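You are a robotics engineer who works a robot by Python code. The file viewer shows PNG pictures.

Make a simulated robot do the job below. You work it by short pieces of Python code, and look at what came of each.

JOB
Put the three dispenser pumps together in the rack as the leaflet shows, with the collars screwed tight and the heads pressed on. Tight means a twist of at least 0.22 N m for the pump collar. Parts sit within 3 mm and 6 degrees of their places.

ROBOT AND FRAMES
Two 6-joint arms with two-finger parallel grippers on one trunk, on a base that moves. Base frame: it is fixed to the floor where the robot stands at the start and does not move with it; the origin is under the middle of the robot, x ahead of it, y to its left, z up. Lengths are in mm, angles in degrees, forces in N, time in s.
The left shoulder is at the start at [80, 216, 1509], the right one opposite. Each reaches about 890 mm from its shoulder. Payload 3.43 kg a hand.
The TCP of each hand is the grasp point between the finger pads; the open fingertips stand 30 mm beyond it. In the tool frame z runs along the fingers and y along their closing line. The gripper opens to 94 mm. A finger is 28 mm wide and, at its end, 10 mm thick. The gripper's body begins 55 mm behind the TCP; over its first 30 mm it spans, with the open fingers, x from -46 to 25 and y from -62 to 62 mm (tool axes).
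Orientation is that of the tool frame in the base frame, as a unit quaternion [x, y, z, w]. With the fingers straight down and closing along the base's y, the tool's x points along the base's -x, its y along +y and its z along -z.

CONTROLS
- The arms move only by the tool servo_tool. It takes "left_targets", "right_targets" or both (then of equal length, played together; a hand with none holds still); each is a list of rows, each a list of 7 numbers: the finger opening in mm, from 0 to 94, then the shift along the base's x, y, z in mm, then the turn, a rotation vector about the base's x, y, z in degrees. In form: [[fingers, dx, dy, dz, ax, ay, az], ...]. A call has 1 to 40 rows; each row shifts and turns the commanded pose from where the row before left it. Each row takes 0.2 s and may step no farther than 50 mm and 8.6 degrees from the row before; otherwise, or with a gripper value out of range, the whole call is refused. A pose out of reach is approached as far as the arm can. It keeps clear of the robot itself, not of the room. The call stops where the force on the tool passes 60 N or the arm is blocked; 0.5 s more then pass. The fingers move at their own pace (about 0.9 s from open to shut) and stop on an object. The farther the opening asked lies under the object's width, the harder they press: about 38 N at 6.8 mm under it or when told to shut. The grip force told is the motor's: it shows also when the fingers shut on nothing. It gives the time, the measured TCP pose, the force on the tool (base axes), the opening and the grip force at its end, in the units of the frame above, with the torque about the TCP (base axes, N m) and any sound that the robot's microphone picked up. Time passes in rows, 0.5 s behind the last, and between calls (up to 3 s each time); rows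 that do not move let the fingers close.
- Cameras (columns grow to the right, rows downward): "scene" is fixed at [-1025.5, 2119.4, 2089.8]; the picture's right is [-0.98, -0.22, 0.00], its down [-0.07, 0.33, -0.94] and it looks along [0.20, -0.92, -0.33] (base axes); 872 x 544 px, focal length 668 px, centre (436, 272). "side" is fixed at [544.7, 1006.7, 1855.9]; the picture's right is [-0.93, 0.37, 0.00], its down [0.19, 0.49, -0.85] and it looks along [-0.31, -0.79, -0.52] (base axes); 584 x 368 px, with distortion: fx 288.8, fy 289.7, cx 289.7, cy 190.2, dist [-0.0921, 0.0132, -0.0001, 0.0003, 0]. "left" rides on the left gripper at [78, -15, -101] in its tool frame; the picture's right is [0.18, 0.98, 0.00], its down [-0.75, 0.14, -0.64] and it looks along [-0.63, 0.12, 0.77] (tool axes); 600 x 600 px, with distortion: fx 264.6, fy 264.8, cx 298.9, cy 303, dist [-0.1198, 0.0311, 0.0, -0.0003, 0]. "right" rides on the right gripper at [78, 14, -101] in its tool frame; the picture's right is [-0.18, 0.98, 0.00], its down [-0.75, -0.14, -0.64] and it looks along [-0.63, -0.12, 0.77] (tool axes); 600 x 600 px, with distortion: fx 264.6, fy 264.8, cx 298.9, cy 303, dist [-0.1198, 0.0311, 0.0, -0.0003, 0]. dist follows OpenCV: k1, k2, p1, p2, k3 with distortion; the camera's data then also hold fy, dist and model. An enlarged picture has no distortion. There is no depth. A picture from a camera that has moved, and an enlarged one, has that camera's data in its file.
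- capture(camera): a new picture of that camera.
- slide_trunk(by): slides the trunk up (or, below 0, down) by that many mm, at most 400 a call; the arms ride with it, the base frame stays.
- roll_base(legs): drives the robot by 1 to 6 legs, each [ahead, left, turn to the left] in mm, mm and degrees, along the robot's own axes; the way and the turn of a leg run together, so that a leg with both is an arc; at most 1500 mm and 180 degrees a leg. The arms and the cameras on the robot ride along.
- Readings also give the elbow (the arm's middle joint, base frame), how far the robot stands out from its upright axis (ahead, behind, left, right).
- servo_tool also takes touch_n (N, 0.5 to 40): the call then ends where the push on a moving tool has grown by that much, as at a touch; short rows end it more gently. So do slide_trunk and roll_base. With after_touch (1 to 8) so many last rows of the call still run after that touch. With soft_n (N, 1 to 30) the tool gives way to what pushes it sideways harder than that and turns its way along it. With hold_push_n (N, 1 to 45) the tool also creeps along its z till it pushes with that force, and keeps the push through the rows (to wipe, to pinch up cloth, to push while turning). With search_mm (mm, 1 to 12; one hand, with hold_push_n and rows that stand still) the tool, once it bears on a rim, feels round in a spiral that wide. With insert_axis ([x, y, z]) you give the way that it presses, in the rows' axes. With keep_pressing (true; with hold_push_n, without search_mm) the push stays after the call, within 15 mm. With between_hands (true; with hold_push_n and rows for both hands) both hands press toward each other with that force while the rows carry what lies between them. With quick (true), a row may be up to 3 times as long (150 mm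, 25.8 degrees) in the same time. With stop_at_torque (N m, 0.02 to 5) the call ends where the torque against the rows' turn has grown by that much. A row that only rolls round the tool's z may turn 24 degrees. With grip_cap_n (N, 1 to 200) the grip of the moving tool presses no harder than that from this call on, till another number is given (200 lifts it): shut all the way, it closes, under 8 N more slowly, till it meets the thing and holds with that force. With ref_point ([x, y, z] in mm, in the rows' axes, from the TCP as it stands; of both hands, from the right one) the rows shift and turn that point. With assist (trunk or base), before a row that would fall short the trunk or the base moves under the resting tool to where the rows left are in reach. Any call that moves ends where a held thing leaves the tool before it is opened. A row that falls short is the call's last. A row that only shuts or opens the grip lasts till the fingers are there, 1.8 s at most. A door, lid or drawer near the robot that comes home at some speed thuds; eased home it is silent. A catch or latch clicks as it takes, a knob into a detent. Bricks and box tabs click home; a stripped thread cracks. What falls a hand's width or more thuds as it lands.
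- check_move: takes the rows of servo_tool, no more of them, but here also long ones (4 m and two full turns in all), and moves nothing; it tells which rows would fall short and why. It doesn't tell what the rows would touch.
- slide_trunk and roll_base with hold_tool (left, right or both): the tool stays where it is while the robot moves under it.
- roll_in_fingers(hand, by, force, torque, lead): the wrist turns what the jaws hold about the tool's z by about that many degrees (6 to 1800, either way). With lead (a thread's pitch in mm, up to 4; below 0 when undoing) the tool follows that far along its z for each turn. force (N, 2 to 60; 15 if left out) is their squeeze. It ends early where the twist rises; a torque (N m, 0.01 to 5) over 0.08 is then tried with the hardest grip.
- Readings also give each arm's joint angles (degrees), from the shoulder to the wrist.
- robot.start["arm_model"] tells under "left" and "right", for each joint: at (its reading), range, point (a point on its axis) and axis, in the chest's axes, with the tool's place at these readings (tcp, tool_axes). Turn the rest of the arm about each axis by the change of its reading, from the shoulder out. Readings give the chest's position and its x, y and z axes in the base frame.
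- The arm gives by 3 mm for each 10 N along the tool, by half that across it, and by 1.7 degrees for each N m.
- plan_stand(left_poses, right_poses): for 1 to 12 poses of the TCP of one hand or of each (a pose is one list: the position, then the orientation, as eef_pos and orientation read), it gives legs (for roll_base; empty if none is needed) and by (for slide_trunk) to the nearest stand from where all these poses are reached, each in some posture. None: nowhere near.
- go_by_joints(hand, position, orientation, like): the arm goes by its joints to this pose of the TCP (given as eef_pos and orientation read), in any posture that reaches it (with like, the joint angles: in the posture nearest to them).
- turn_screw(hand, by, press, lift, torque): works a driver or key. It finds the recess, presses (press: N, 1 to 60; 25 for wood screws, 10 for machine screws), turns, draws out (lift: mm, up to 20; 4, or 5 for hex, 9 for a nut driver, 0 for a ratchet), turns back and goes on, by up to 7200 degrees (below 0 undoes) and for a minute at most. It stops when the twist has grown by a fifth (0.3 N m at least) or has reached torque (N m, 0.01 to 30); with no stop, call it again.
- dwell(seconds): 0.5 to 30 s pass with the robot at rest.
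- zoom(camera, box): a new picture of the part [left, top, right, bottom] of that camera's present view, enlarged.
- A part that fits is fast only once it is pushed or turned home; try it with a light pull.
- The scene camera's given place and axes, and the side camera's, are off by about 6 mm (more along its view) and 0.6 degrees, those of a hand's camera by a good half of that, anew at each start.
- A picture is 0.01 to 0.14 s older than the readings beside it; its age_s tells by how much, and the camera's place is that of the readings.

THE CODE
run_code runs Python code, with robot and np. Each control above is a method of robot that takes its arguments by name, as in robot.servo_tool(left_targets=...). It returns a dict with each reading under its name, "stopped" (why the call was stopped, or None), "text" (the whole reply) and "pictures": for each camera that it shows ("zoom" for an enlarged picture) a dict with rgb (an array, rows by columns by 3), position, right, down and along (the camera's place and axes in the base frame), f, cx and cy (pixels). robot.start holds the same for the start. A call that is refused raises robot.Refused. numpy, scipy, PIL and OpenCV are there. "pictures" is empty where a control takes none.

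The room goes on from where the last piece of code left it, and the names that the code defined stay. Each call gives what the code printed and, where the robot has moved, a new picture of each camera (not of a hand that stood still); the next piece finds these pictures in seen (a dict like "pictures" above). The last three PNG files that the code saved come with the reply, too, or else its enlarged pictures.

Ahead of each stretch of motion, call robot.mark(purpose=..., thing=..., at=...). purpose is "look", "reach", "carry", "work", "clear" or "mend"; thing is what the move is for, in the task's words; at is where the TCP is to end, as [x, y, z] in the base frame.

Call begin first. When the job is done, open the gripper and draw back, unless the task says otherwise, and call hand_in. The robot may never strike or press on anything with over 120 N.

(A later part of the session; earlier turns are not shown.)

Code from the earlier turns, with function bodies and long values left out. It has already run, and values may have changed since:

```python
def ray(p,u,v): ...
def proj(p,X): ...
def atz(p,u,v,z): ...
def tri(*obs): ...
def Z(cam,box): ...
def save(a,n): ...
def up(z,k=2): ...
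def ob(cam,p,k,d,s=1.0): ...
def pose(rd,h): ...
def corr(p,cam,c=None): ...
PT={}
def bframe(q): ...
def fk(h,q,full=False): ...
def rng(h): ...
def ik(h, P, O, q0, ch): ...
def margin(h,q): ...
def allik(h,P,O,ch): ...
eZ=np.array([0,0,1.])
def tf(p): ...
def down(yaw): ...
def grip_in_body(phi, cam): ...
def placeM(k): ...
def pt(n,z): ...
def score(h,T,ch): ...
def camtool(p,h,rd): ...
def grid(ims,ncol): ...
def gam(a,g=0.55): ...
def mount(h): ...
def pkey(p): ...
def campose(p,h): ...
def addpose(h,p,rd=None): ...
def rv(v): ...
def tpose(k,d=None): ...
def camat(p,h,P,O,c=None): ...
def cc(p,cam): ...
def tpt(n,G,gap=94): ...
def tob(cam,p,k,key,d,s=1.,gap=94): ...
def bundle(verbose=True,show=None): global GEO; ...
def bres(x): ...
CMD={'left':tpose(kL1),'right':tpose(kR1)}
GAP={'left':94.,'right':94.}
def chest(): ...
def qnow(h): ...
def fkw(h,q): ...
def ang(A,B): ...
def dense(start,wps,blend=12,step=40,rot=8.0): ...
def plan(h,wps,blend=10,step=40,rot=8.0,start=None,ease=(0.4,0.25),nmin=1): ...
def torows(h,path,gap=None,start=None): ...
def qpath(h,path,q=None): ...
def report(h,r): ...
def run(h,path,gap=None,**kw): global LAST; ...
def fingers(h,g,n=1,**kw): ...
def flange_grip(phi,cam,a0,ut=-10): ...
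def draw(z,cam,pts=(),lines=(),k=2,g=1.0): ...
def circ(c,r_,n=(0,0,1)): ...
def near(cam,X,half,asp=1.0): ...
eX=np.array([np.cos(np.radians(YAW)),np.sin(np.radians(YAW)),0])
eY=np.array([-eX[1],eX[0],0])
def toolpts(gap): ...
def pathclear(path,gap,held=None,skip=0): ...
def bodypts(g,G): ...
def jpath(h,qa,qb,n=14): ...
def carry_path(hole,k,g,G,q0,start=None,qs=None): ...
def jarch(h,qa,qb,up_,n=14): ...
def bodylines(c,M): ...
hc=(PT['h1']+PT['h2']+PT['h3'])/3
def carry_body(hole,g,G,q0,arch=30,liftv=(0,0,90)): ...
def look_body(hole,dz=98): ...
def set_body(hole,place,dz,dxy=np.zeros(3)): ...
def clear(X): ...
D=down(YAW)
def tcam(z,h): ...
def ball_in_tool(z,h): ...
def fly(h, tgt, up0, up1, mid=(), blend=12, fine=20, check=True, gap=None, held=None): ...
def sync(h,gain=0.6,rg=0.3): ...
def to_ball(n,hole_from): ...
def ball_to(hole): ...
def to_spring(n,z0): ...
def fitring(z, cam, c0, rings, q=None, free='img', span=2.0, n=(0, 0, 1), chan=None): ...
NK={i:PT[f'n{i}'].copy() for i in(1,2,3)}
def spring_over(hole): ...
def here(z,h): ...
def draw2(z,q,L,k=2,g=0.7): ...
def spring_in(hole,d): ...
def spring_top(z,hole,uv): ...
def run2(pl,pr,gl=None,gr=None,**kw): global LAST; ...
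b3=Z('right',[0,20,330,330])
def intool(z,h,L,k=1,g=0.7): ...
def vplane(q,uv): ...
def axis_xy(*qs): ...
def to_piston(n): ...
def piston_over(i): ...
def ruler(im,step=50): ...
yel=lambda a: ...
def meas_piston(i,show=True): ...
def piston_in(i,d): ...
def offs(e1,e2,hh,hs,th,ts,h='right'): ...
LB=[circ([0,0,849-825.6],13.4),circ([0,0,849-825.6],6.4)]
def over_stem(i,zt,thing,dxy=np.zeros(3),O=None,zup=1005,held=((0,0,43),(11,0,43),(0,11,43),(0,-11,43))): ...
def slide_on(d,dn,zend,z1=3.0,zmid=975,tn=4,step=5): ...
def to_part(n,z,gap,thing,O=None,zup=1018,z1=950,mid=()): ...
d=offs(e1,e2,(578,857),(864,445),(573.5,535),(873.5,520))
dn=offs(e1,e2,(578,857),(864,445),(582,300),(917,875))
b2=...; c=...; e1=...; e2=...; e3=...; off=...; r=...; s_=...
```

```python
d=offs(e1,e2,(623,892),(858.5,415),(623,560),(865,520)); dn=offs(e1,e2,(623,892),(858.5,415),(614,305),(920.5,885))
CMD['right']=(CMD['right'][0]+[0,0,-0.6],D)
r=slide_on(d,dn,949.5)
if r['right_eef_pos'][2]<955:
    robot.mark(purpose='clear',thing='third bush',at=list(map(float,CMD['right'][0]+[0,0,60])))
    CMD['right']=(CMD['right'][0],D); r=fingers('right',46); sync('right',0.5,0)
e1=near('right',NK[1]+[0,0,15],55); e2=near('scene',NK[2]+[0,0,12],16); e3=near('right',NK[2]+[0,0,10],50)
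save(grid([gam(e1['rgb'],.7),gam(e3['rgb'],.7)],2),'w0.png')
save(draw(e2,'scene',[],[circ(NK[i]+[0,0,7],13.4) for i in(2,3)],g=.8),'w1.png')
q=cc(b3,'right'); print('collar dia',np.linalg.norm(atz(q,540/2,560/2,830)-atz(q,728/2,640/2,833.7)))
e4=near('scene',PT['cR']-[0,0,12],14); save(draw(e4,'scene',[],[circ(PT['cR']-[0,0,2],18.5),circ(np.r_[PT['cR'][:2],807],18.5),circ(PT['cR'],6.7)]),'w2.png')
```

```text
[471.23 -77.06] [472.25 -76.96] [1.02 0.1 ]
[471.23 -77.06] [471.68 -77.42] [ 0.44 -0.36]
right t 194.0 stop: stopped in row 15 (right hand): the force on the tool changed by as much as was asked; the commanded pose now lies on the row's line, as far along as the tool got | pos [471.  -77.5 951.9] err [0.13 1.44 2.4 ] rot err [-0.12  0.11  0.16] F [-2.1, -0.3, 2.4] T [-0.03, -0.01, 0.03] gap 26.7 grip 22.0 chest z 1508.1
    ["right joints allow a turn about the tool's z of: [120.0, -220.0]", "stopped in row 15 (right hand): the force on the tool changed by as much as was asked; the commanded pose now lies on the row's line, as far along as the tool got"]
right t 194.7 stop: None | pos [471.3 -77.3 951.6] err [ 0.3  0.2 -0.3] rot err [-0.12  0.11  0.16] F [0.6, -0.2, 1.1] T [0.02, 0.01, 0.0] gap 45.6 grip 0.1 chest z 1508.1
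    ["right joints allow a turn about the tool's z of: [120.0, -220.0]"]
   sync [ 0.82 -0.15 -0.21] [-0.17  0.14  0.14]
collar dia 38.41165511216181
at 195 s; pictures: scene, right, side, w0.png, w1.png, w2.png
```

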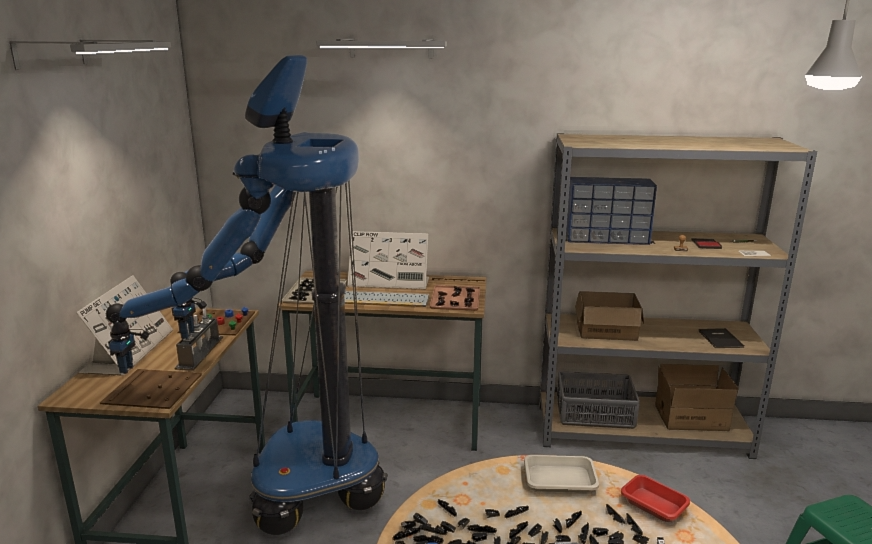

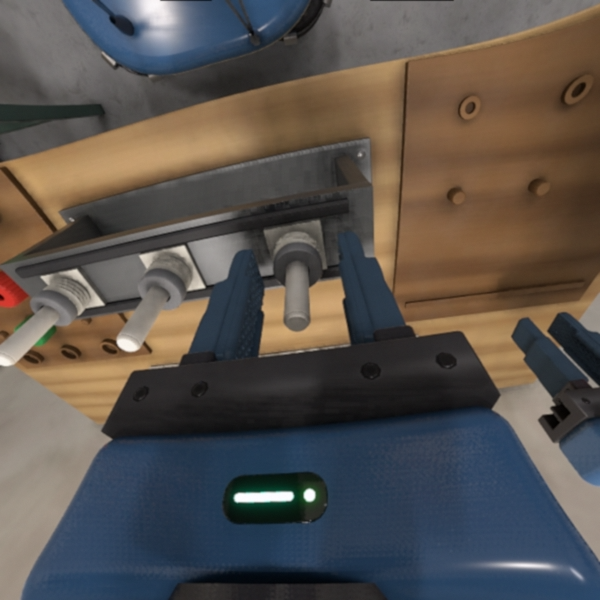

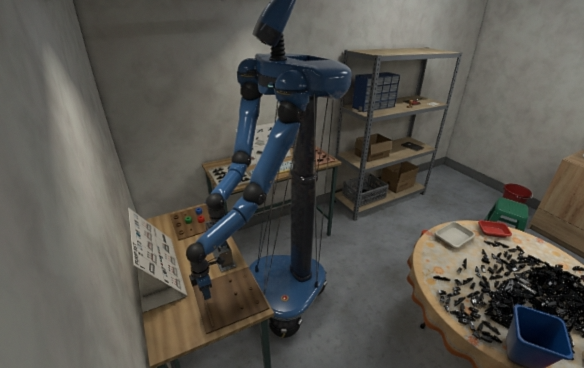

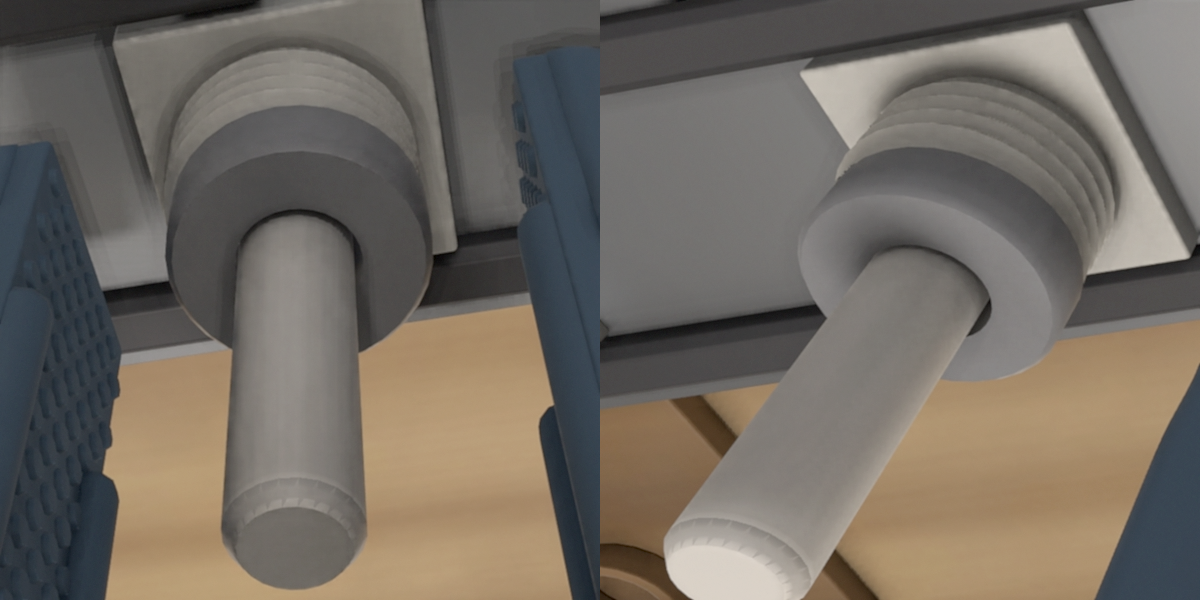

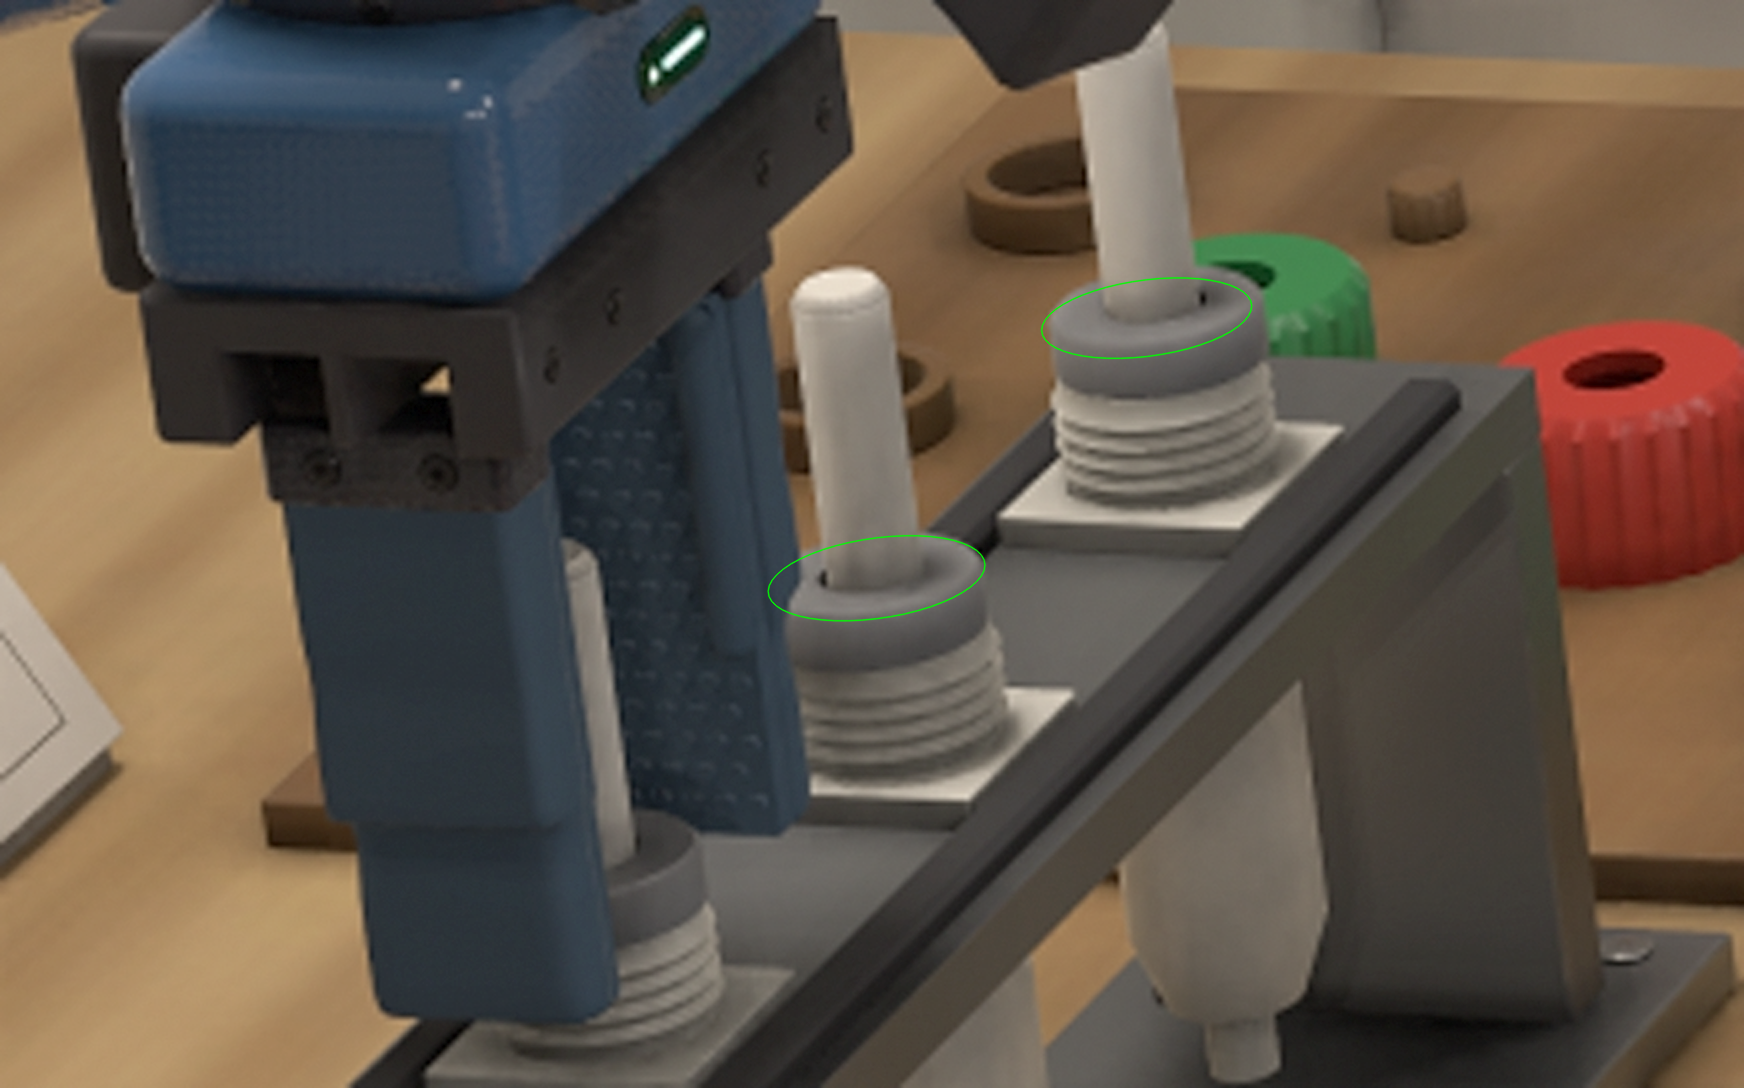

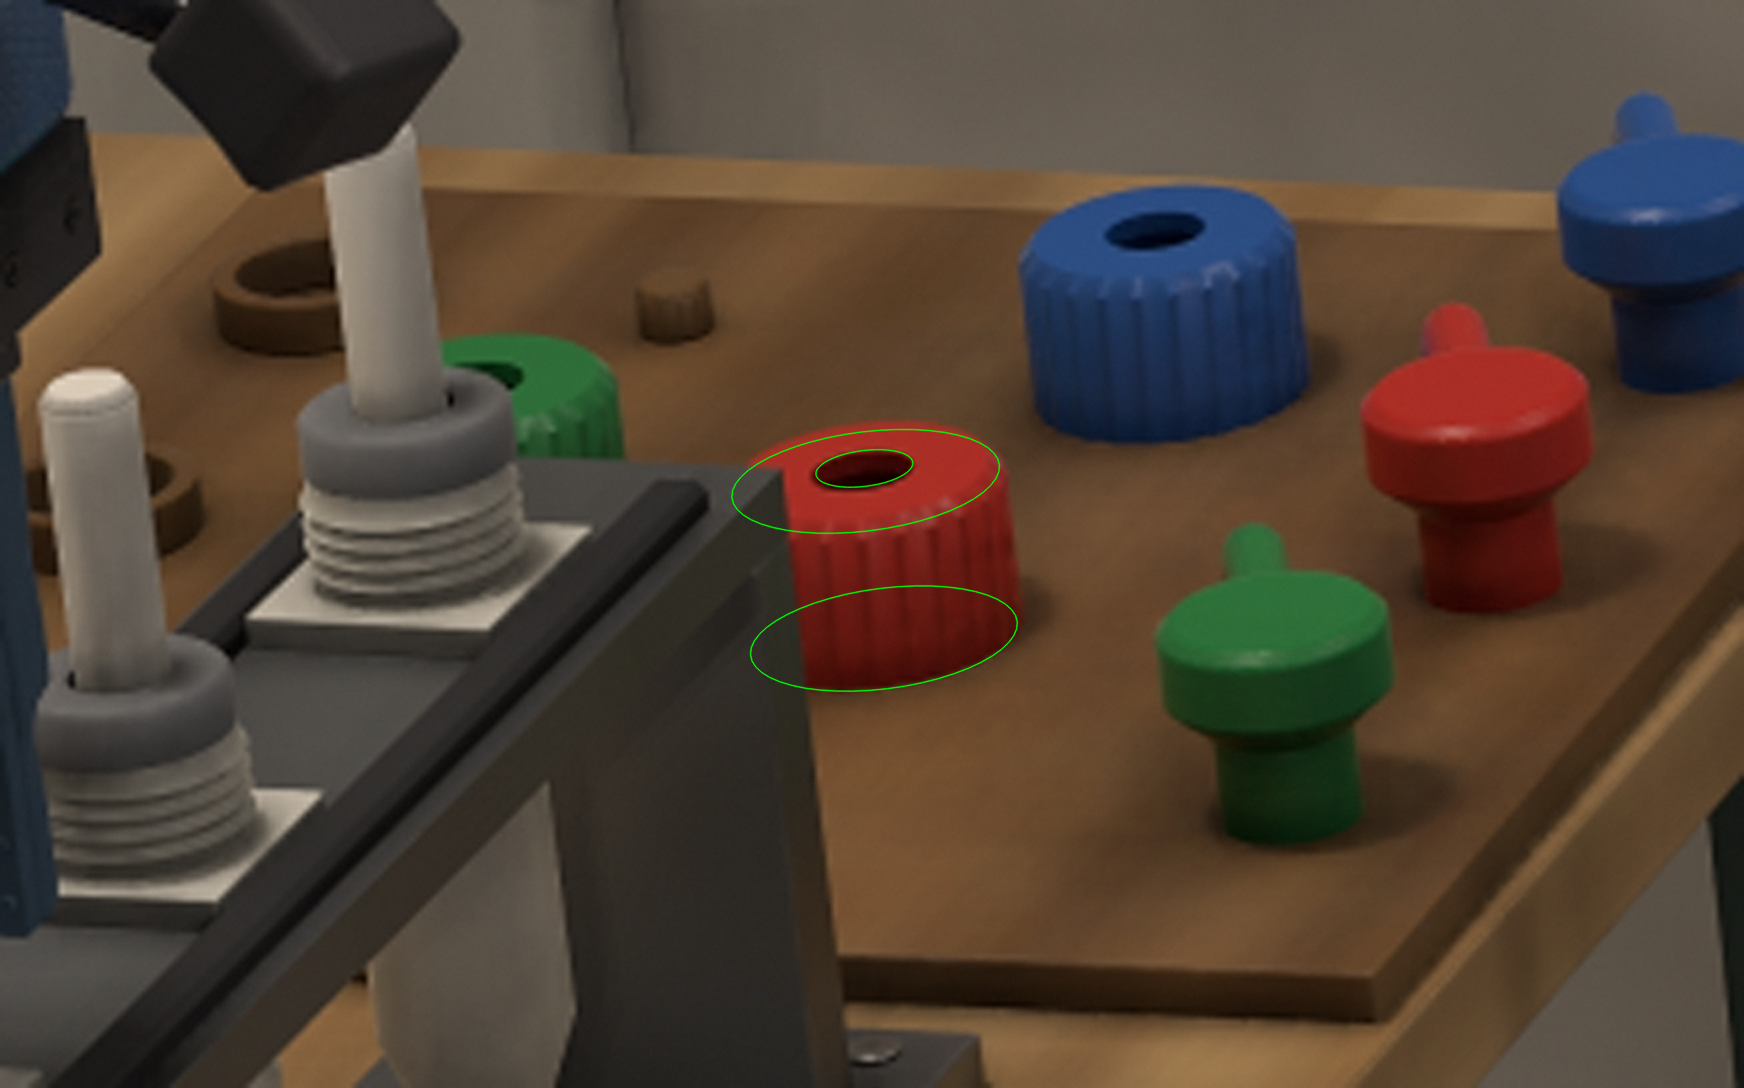

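```python
import inspect
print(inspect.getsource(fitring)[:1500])
z1=near('scene',(PT['cB']+PT['hR'])/2,40); z2=robot.capture(camera='right')['pictures']['right']; z3=near('scene',hc+[0,0,30],50)
save(gam(up(z1),0.7),'a.png'); save(gam(z2['rgb'],0.7),'b.png'); save(gam(up(z3),0.7),'c.png')
```

```text
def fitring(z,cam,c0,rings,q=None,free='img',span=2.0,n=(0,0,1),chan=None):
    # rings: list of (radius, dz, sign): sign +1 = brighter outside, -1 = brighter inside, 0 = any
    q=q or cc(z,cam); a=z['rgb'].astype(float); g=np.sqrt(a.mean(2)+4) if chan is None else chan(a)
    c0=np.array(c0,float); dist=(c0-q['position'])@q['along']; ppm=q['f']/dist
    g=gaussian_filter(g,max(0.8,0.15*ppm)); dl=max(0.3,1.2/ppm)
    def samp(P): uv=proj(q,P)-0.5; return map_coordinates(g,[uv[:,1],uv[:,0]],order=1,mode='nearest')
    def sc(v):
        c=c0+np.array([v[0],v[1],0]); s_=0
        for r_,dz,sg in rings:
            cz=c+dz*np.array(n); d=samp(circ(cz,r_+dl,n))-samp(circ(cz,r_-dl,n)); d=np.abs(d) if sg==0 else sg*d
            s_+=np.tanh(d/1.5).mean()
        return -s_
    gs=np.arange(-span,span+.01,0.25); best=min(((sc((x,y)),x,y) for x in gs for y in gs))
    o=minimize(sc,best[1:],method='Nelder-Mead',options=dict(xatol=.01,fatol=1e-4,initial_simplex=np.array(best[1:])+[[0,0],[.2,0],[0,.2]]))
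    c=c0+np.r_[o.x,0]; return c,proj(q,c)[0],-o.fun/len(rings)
at 195 s; pictures: a.png, b.png, c.png
```

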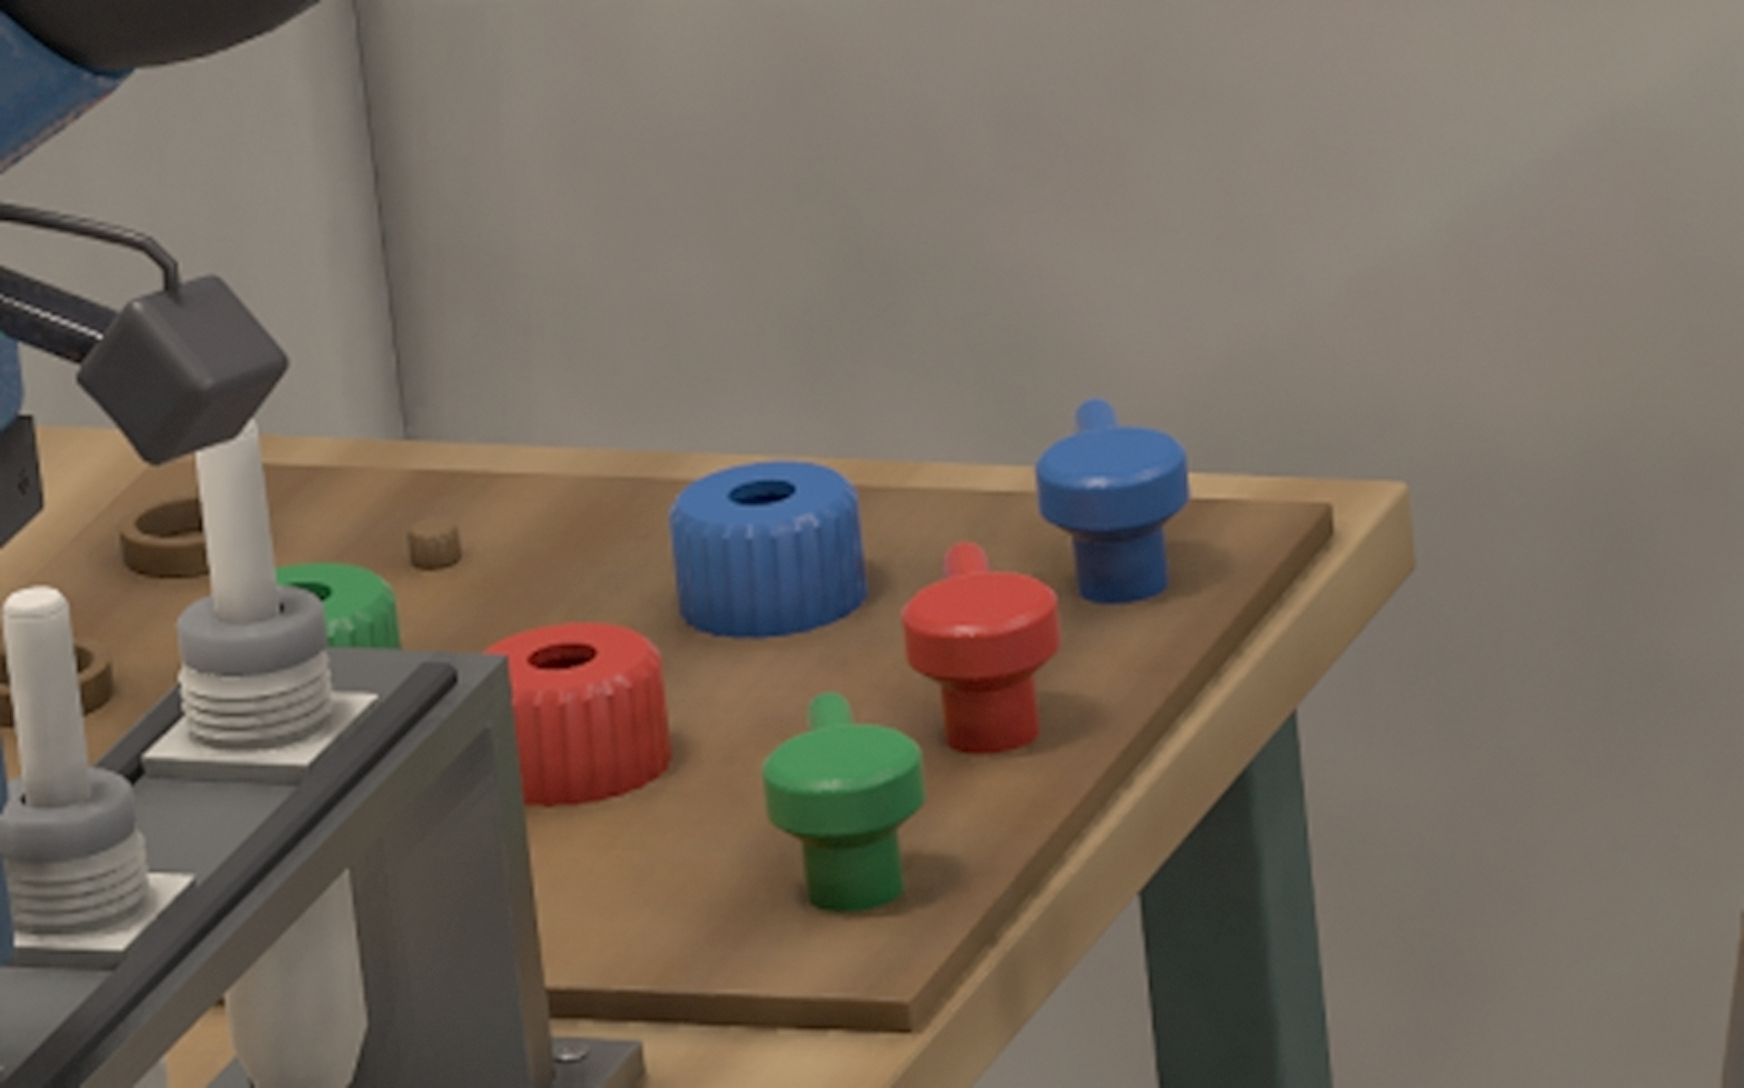

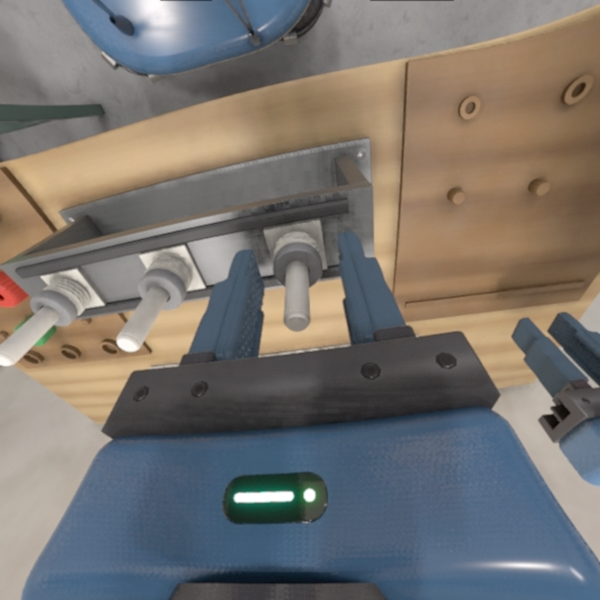

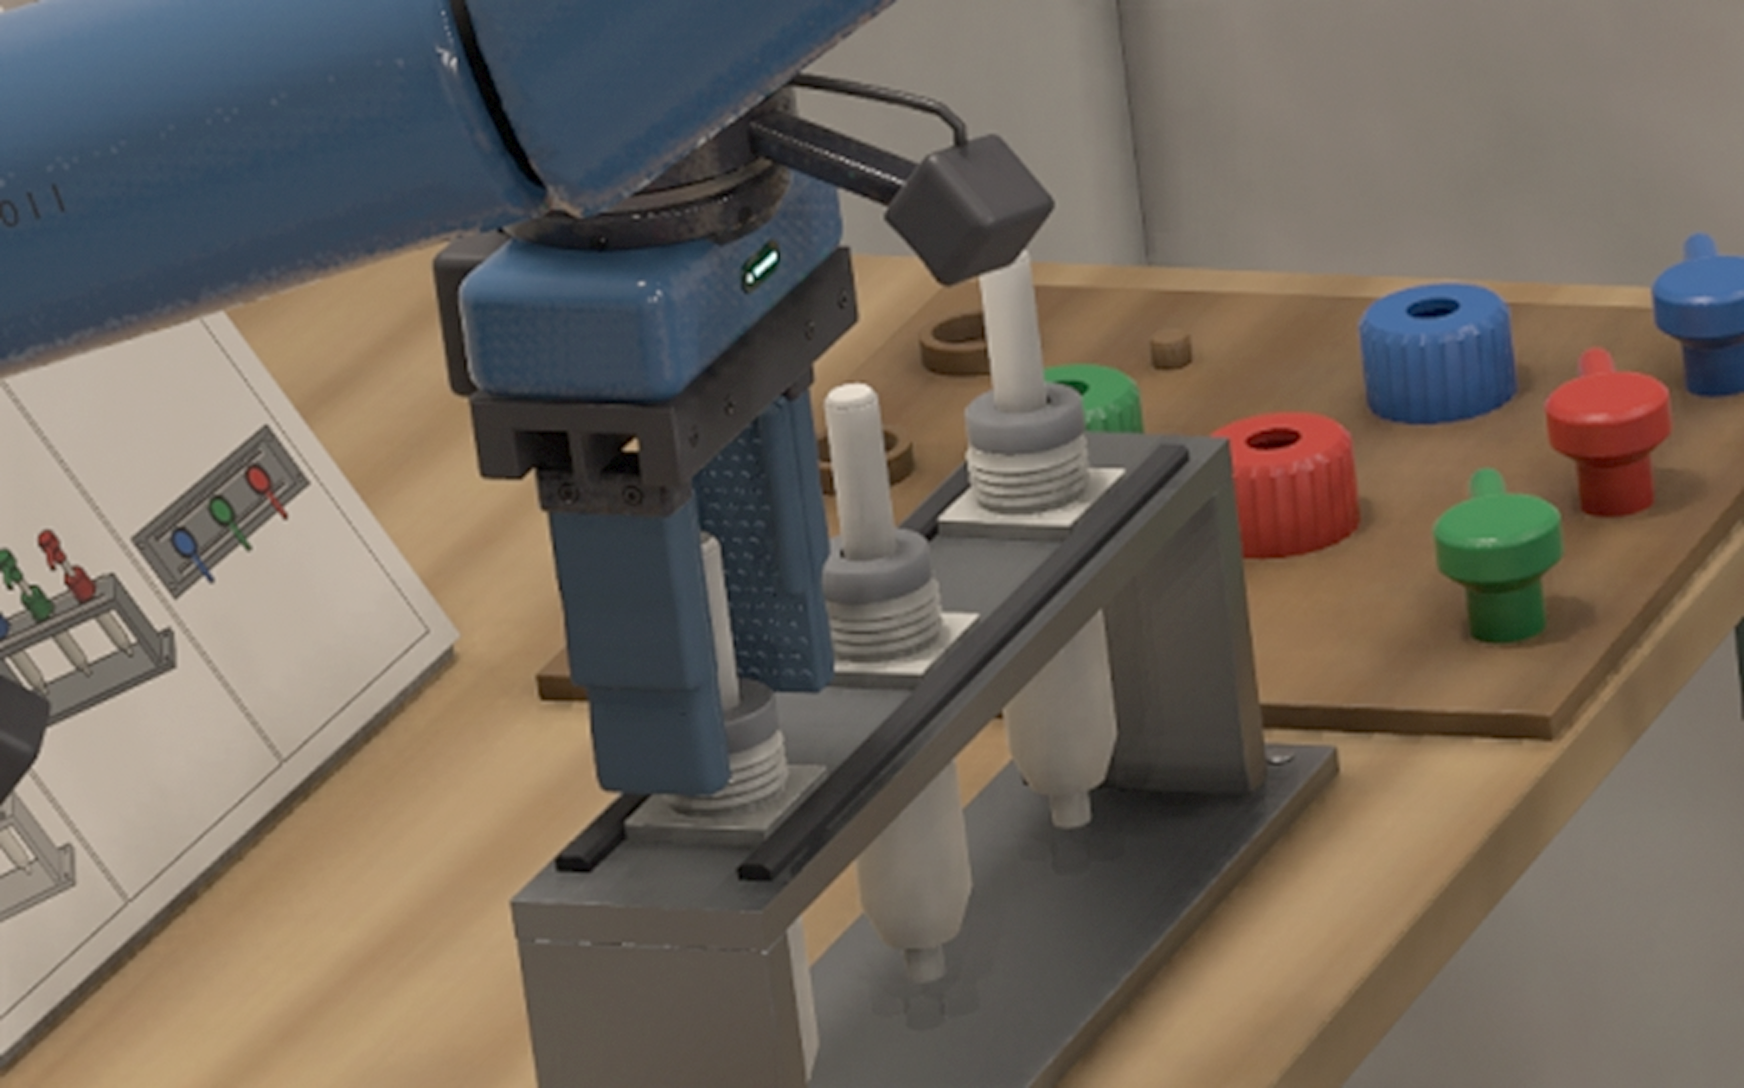

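```python
mid=[(np.r_[(hc+55*eX-60*eY)[:2],1018],D),(np.r_[(hc+70*eX-170*eY)[:2],1005],D)]
z=to_part('cB',847,54,'blue collar',mid=mid,z1=930)
c,uv,s=fitring(z,'right',PT['cB'],[(6.75,0,1)],q=here(z,'right'),span=3); print(c,c-CMD['right'][0],s)
z=near('right',PT['cB'],75)
q=here(z,'right')
save(draw2(z,q,[circ(c,6.75),circ(c,16.5),circ(c-[0,0,3],19),circ(c-[0,0,27],19)]),'a.png')
```

```text
19 rows; margin 10.0 every row is in reach
[[ -0.     0.    13.75]
 [  0.    -0.    41.25]
 [  8.95 -17.11  66.19]
 [ 27.16 -51.92  66.21]] {'table': (57, 15), 'rack': (68, 9), 'top1': (12, 3), 'top2': (12, 3), 'top3': (21, 5), 'leaf': (205, 9)}
right t 199.0 stop: None | pos [ 544.2 -531.8  848.6] err [-0.65 -1.26  1.6 ] rot err [0.11 0.01 0.16] F [0.5, 0.2, 0.4] T [0.01, 0.0, -0.02] gap 53.6 grip 0.1 chest z 1508.1
    ["right joints allow a turn about the tool's z of: [180.0, -160.0]"]
   sync [-0.74 -1.78  0.63] [ 0.04 -0.02  0.15]
[ 544.76 -529.59  833.85] [  0.13   1.48 -13.34] 0.5570214251581567
at 199 s; pictures: scene, right, side, a.png
```

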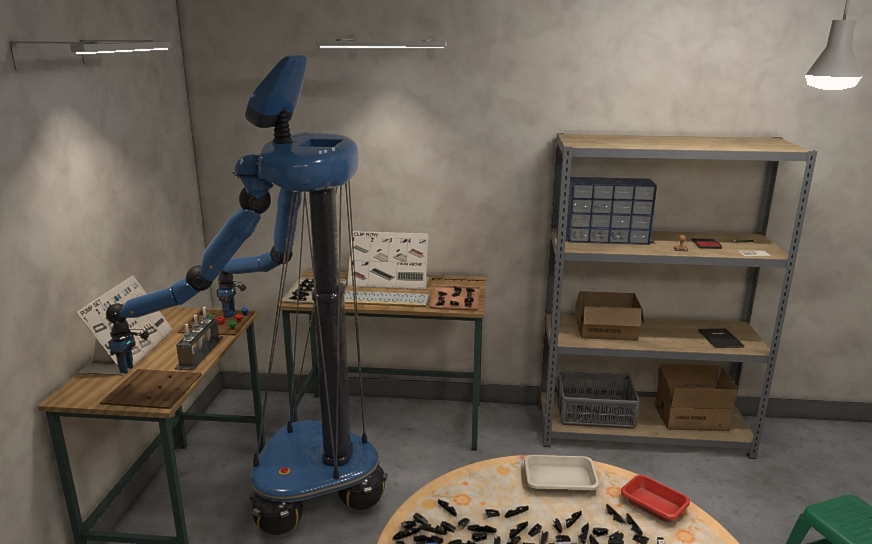

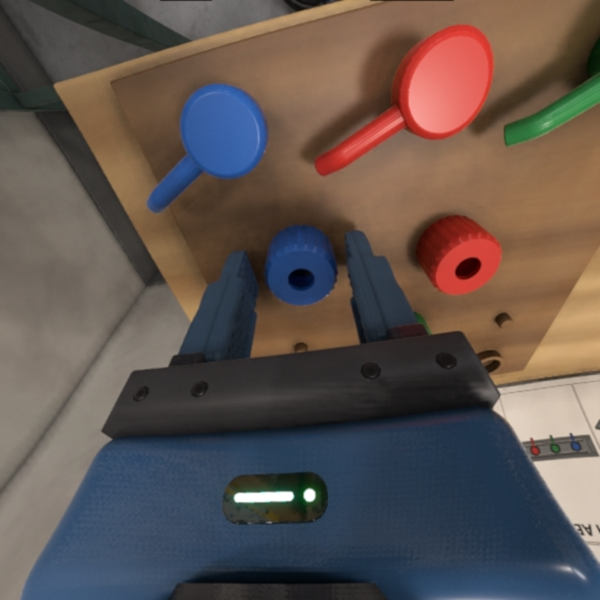

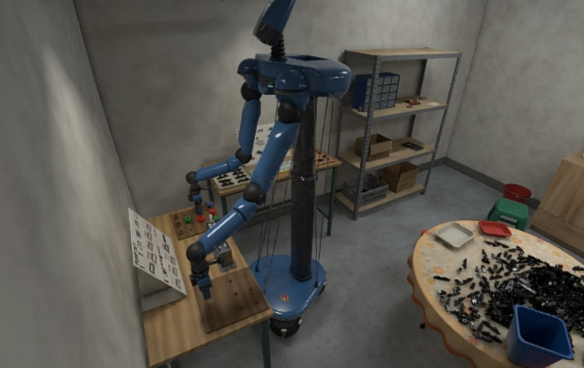

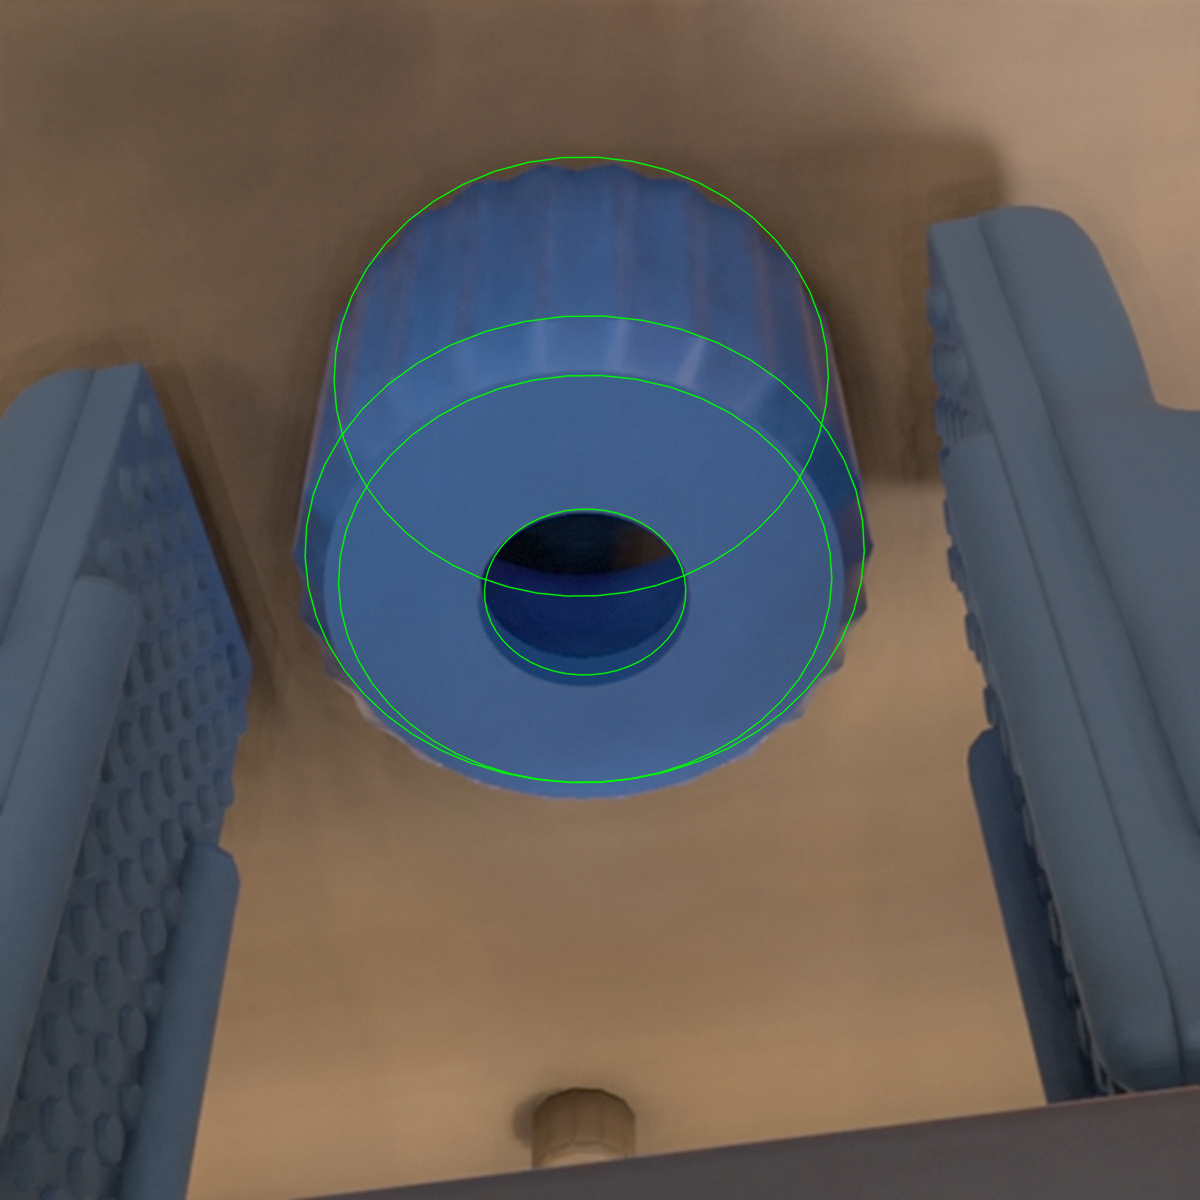

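```python
c,uv,s=fitring(z,'right',PT['cB'],[(7.05,0,1),(17.3,0,-1)],q=here(z,'right'),span=3); d=c-CMD['right'][0]; d[2]=0; print(d,s)
P,O=CMD['right']
r=run('right',[(P+d,O)]*4,34.5)
z=near('right',CMD['right'][0]-[0,0,13],75)
q=tcam(z,'right')
save(intool(z,'right',[circ([0,0,13.5],7.05),circ([0,0,13.5],17.3),circ([0,0,40.5],19.3)],k=2),'a.png')
```

```text
[0.97 1.37 0.  ] 0.4510842171284471
right t 199.9 stop: None | pos [ 545.5 -529.2  847.5] err [-0.1   0.5   0.31] rot err [0.11 0.01 0.16] F [-0.5, 0.8, 1.7] T [0.0, 0.06, 0.0] gap 37.6 grip 18.4 chest z 1508.1
    ["right joints allow a turn about the tool's z of: [180.0, -160.0]"]
at 200 s; pictures: scene, right, side, a.png
```

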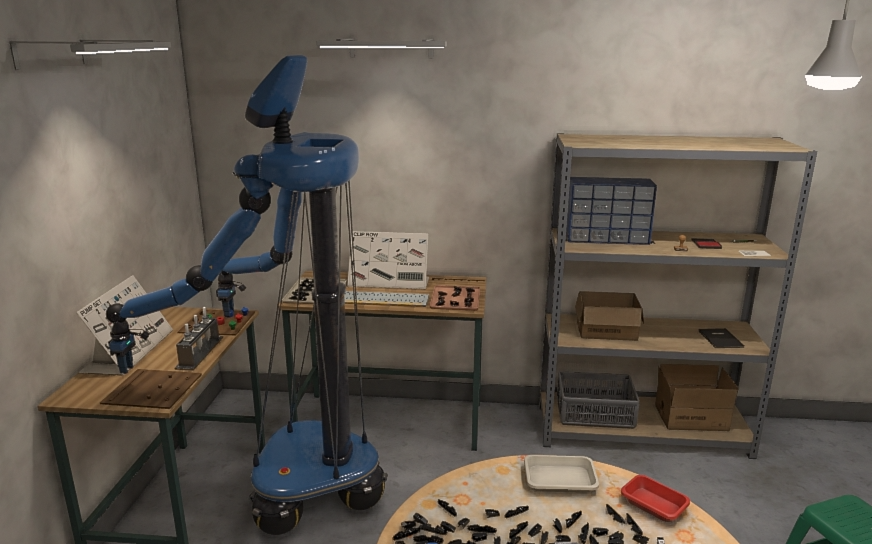

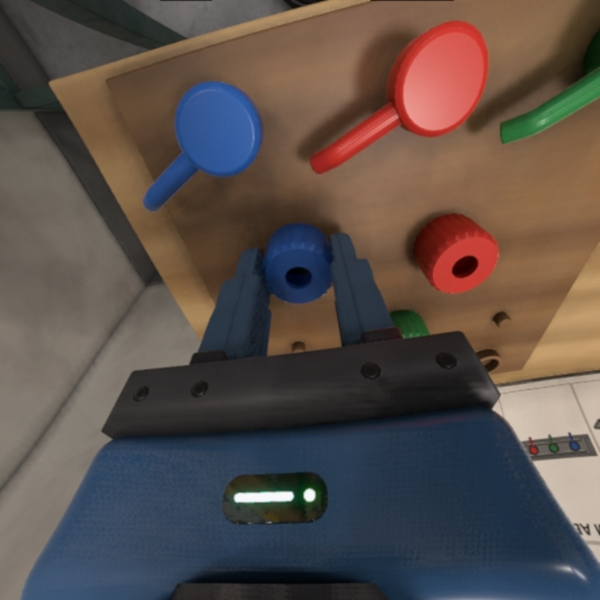

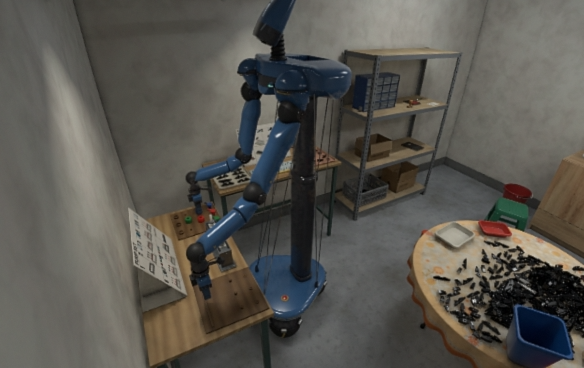

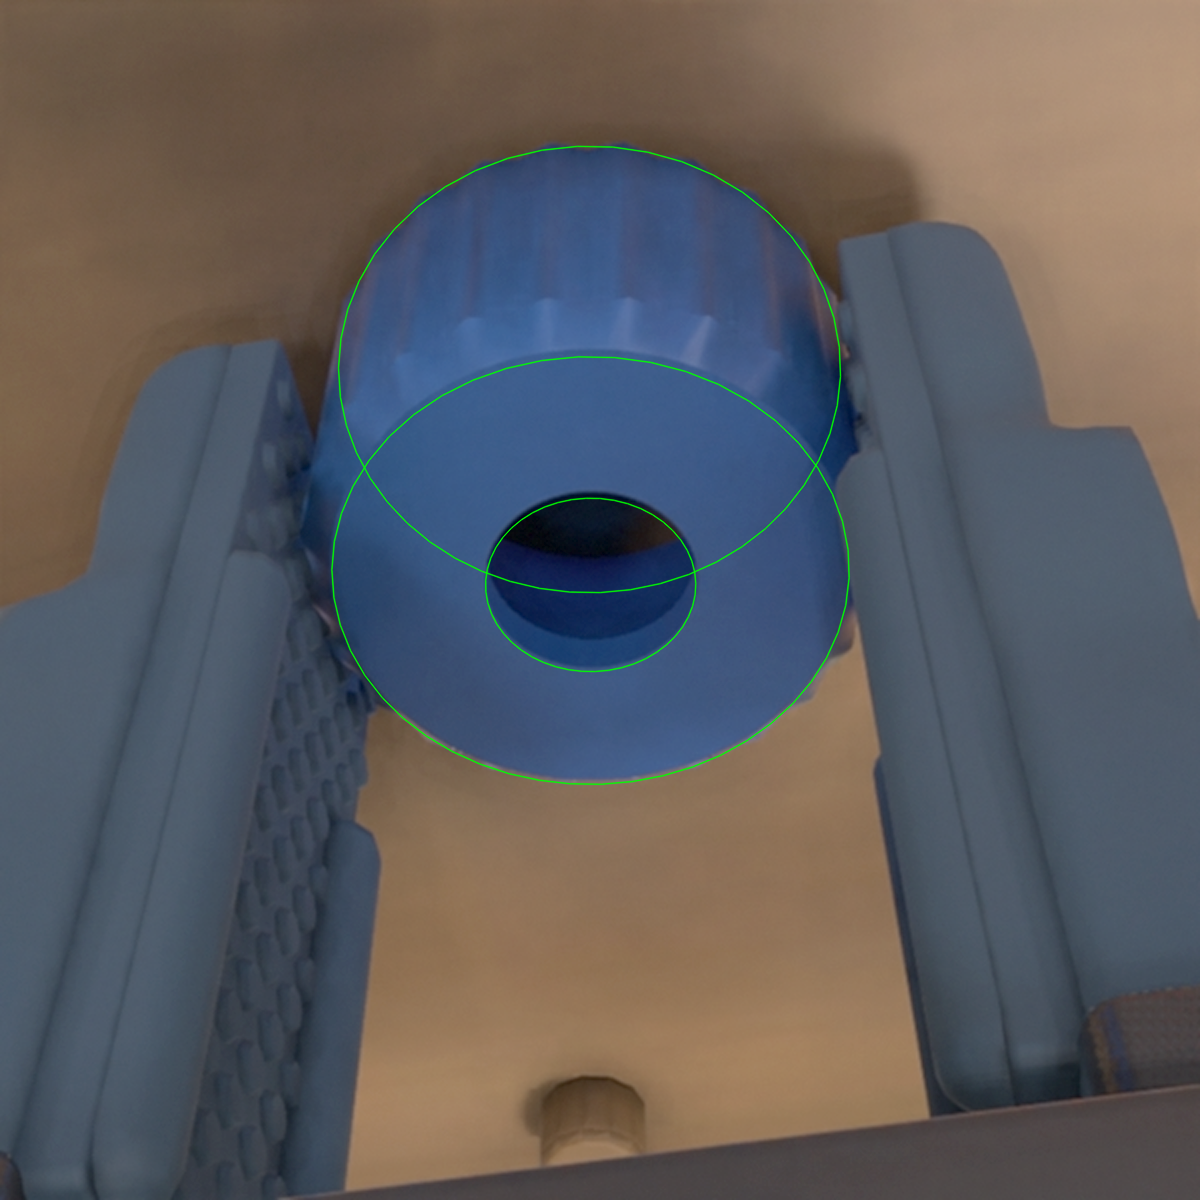

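```python
def collar_over(i,thing,zt=994.,top=1024.,zup=1000.,dxy=np.zeros(3)):
    O=D; tgt=(np.r_[NK[i][:2],zt]+dxy,O)
    mid=[(np.r_[(NK[3]+25*eX-60*eY)[:2],top],O)] if i==3 else [(np.r_[(hc+48*eX-110*eY)[:2],top],O),(np.r_[(NK[i]+35*eX-35*eY)[:2],top],O)]
    path=fly('right',tgt,zup,top,mid=mid,blend=7)
    held=np.array([[19*np.cos(a),19*np.sin(a),41] for a in np.arange(8)*np.pi/4])
    print(np.array([p for p,o in path[:3]])-CMD['right'][0]); print(np.array([p for p,o in path[-6:]])-tgt[0]); print(pathclear(path[:-4],GAP['right']+4,held,skip=3))
    return path
path=collar_over(1,'blue collar',zup=960)
```

```text
19 rows; margin 7.3 every row is in reach
[[ 0.    0.   13.42]
 [ 0.    0.   40.25]
 [ 0.    0.   78.58]]
[[ 46.98 -70.55  30.  ]
 [ 38.32 -33.28  30.  ]
 [ 16.04 -12.55  30.  ]
 [  0.54  -0.42  22.96]
 [  0.    -0.     7.67]
 [  0.     0.     0.  ]]
{'table': (113, 3), 'rack': (66, 8), 'top1': (11, 14), 'top2': (8, 13), 'top3': (11, 11), 'leaf': (219, 7)}
at 200 s; pictures: scene, side
```

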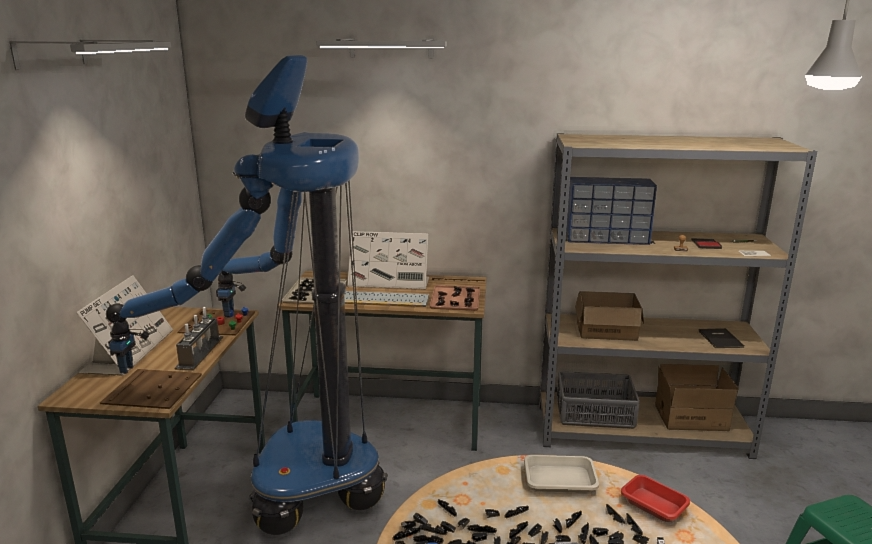

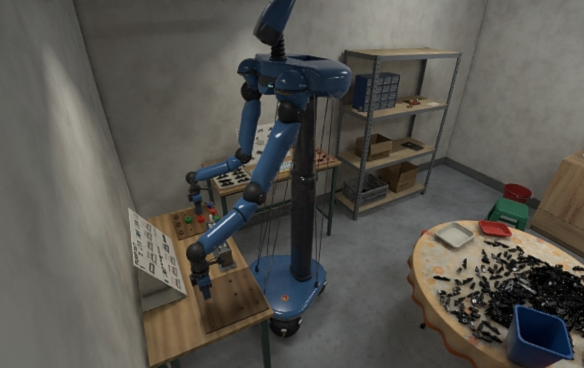

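```python
def collar_over(i,thing,zt=994.,top=1024.,zup=960.,dxy=np.zeros(3)):
    O=D; tgt=(np.r_[NK[i][:2],1018.]+dxy,O)
    mid=[(np.r_[(NK[3]+30*eX-70*eY)[:2],top],O)] if i==3 else [(np.r_[(hc+48*eX-110*eY)[:2],top],O),(np.r_[(NK[i]+35*eX-35*eY)[:2],top],O)]
    path=fly('right',tgt,zup,top,mid=mid,blend=7)
    held=np.array([[19*np.cos(a),19*np.sin(a),41] for a in np.arange(8)*np.pi/4])
    pc=pathclear(path[:-2],GAP['right']+4,held,skip=3); print(pc); assert min(v[0] for v in pc.values())>=5
    path+=[(np.r_[tgt[0][:2],z_],O) for z_ in (1010.,1000.,zt)]
    robot.mark(purpose='carry',thing=f'{thing} to pump {i} from the left',at=[float(NK[i][0]),float(NK[i][1]),958.])
    r=run('right',path)
    e1=near('right',NK[i]+[0,0,45],75); e2=near('scene',NK[i]+[0,0,32],16)
    return e1,e2
e1,e2=collar_over(1,'blue collar')
save(gam(up(e1),0.7),'a.png'); save(gam(up(e2),0.7),'b.png')
```

```text
18 rows; margin 7.4 every row is in reach
{'table': (114, 3), 'rack': (66, 8), 'top1': (7, 15), 'top2': (9, 12), 'top3': (13, 10), 'leaf': (219, 7)}
right t 204.6 stop: None | pos [473.9 -78.7 995.8] err [ 1.35 -0.37  1.8 ] rot err [0.   0.   0.16] F [0.0, 0.1, -0.2] T [0.02, -0.03, 0.01] gap 37.6 grip 18.4 chest z 1508.1
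    ["right joints allow a turn about the tool's z of: [120.0, -220.0]"]
at 205 s; pictures: scene, right, side, a.png, b.png
```

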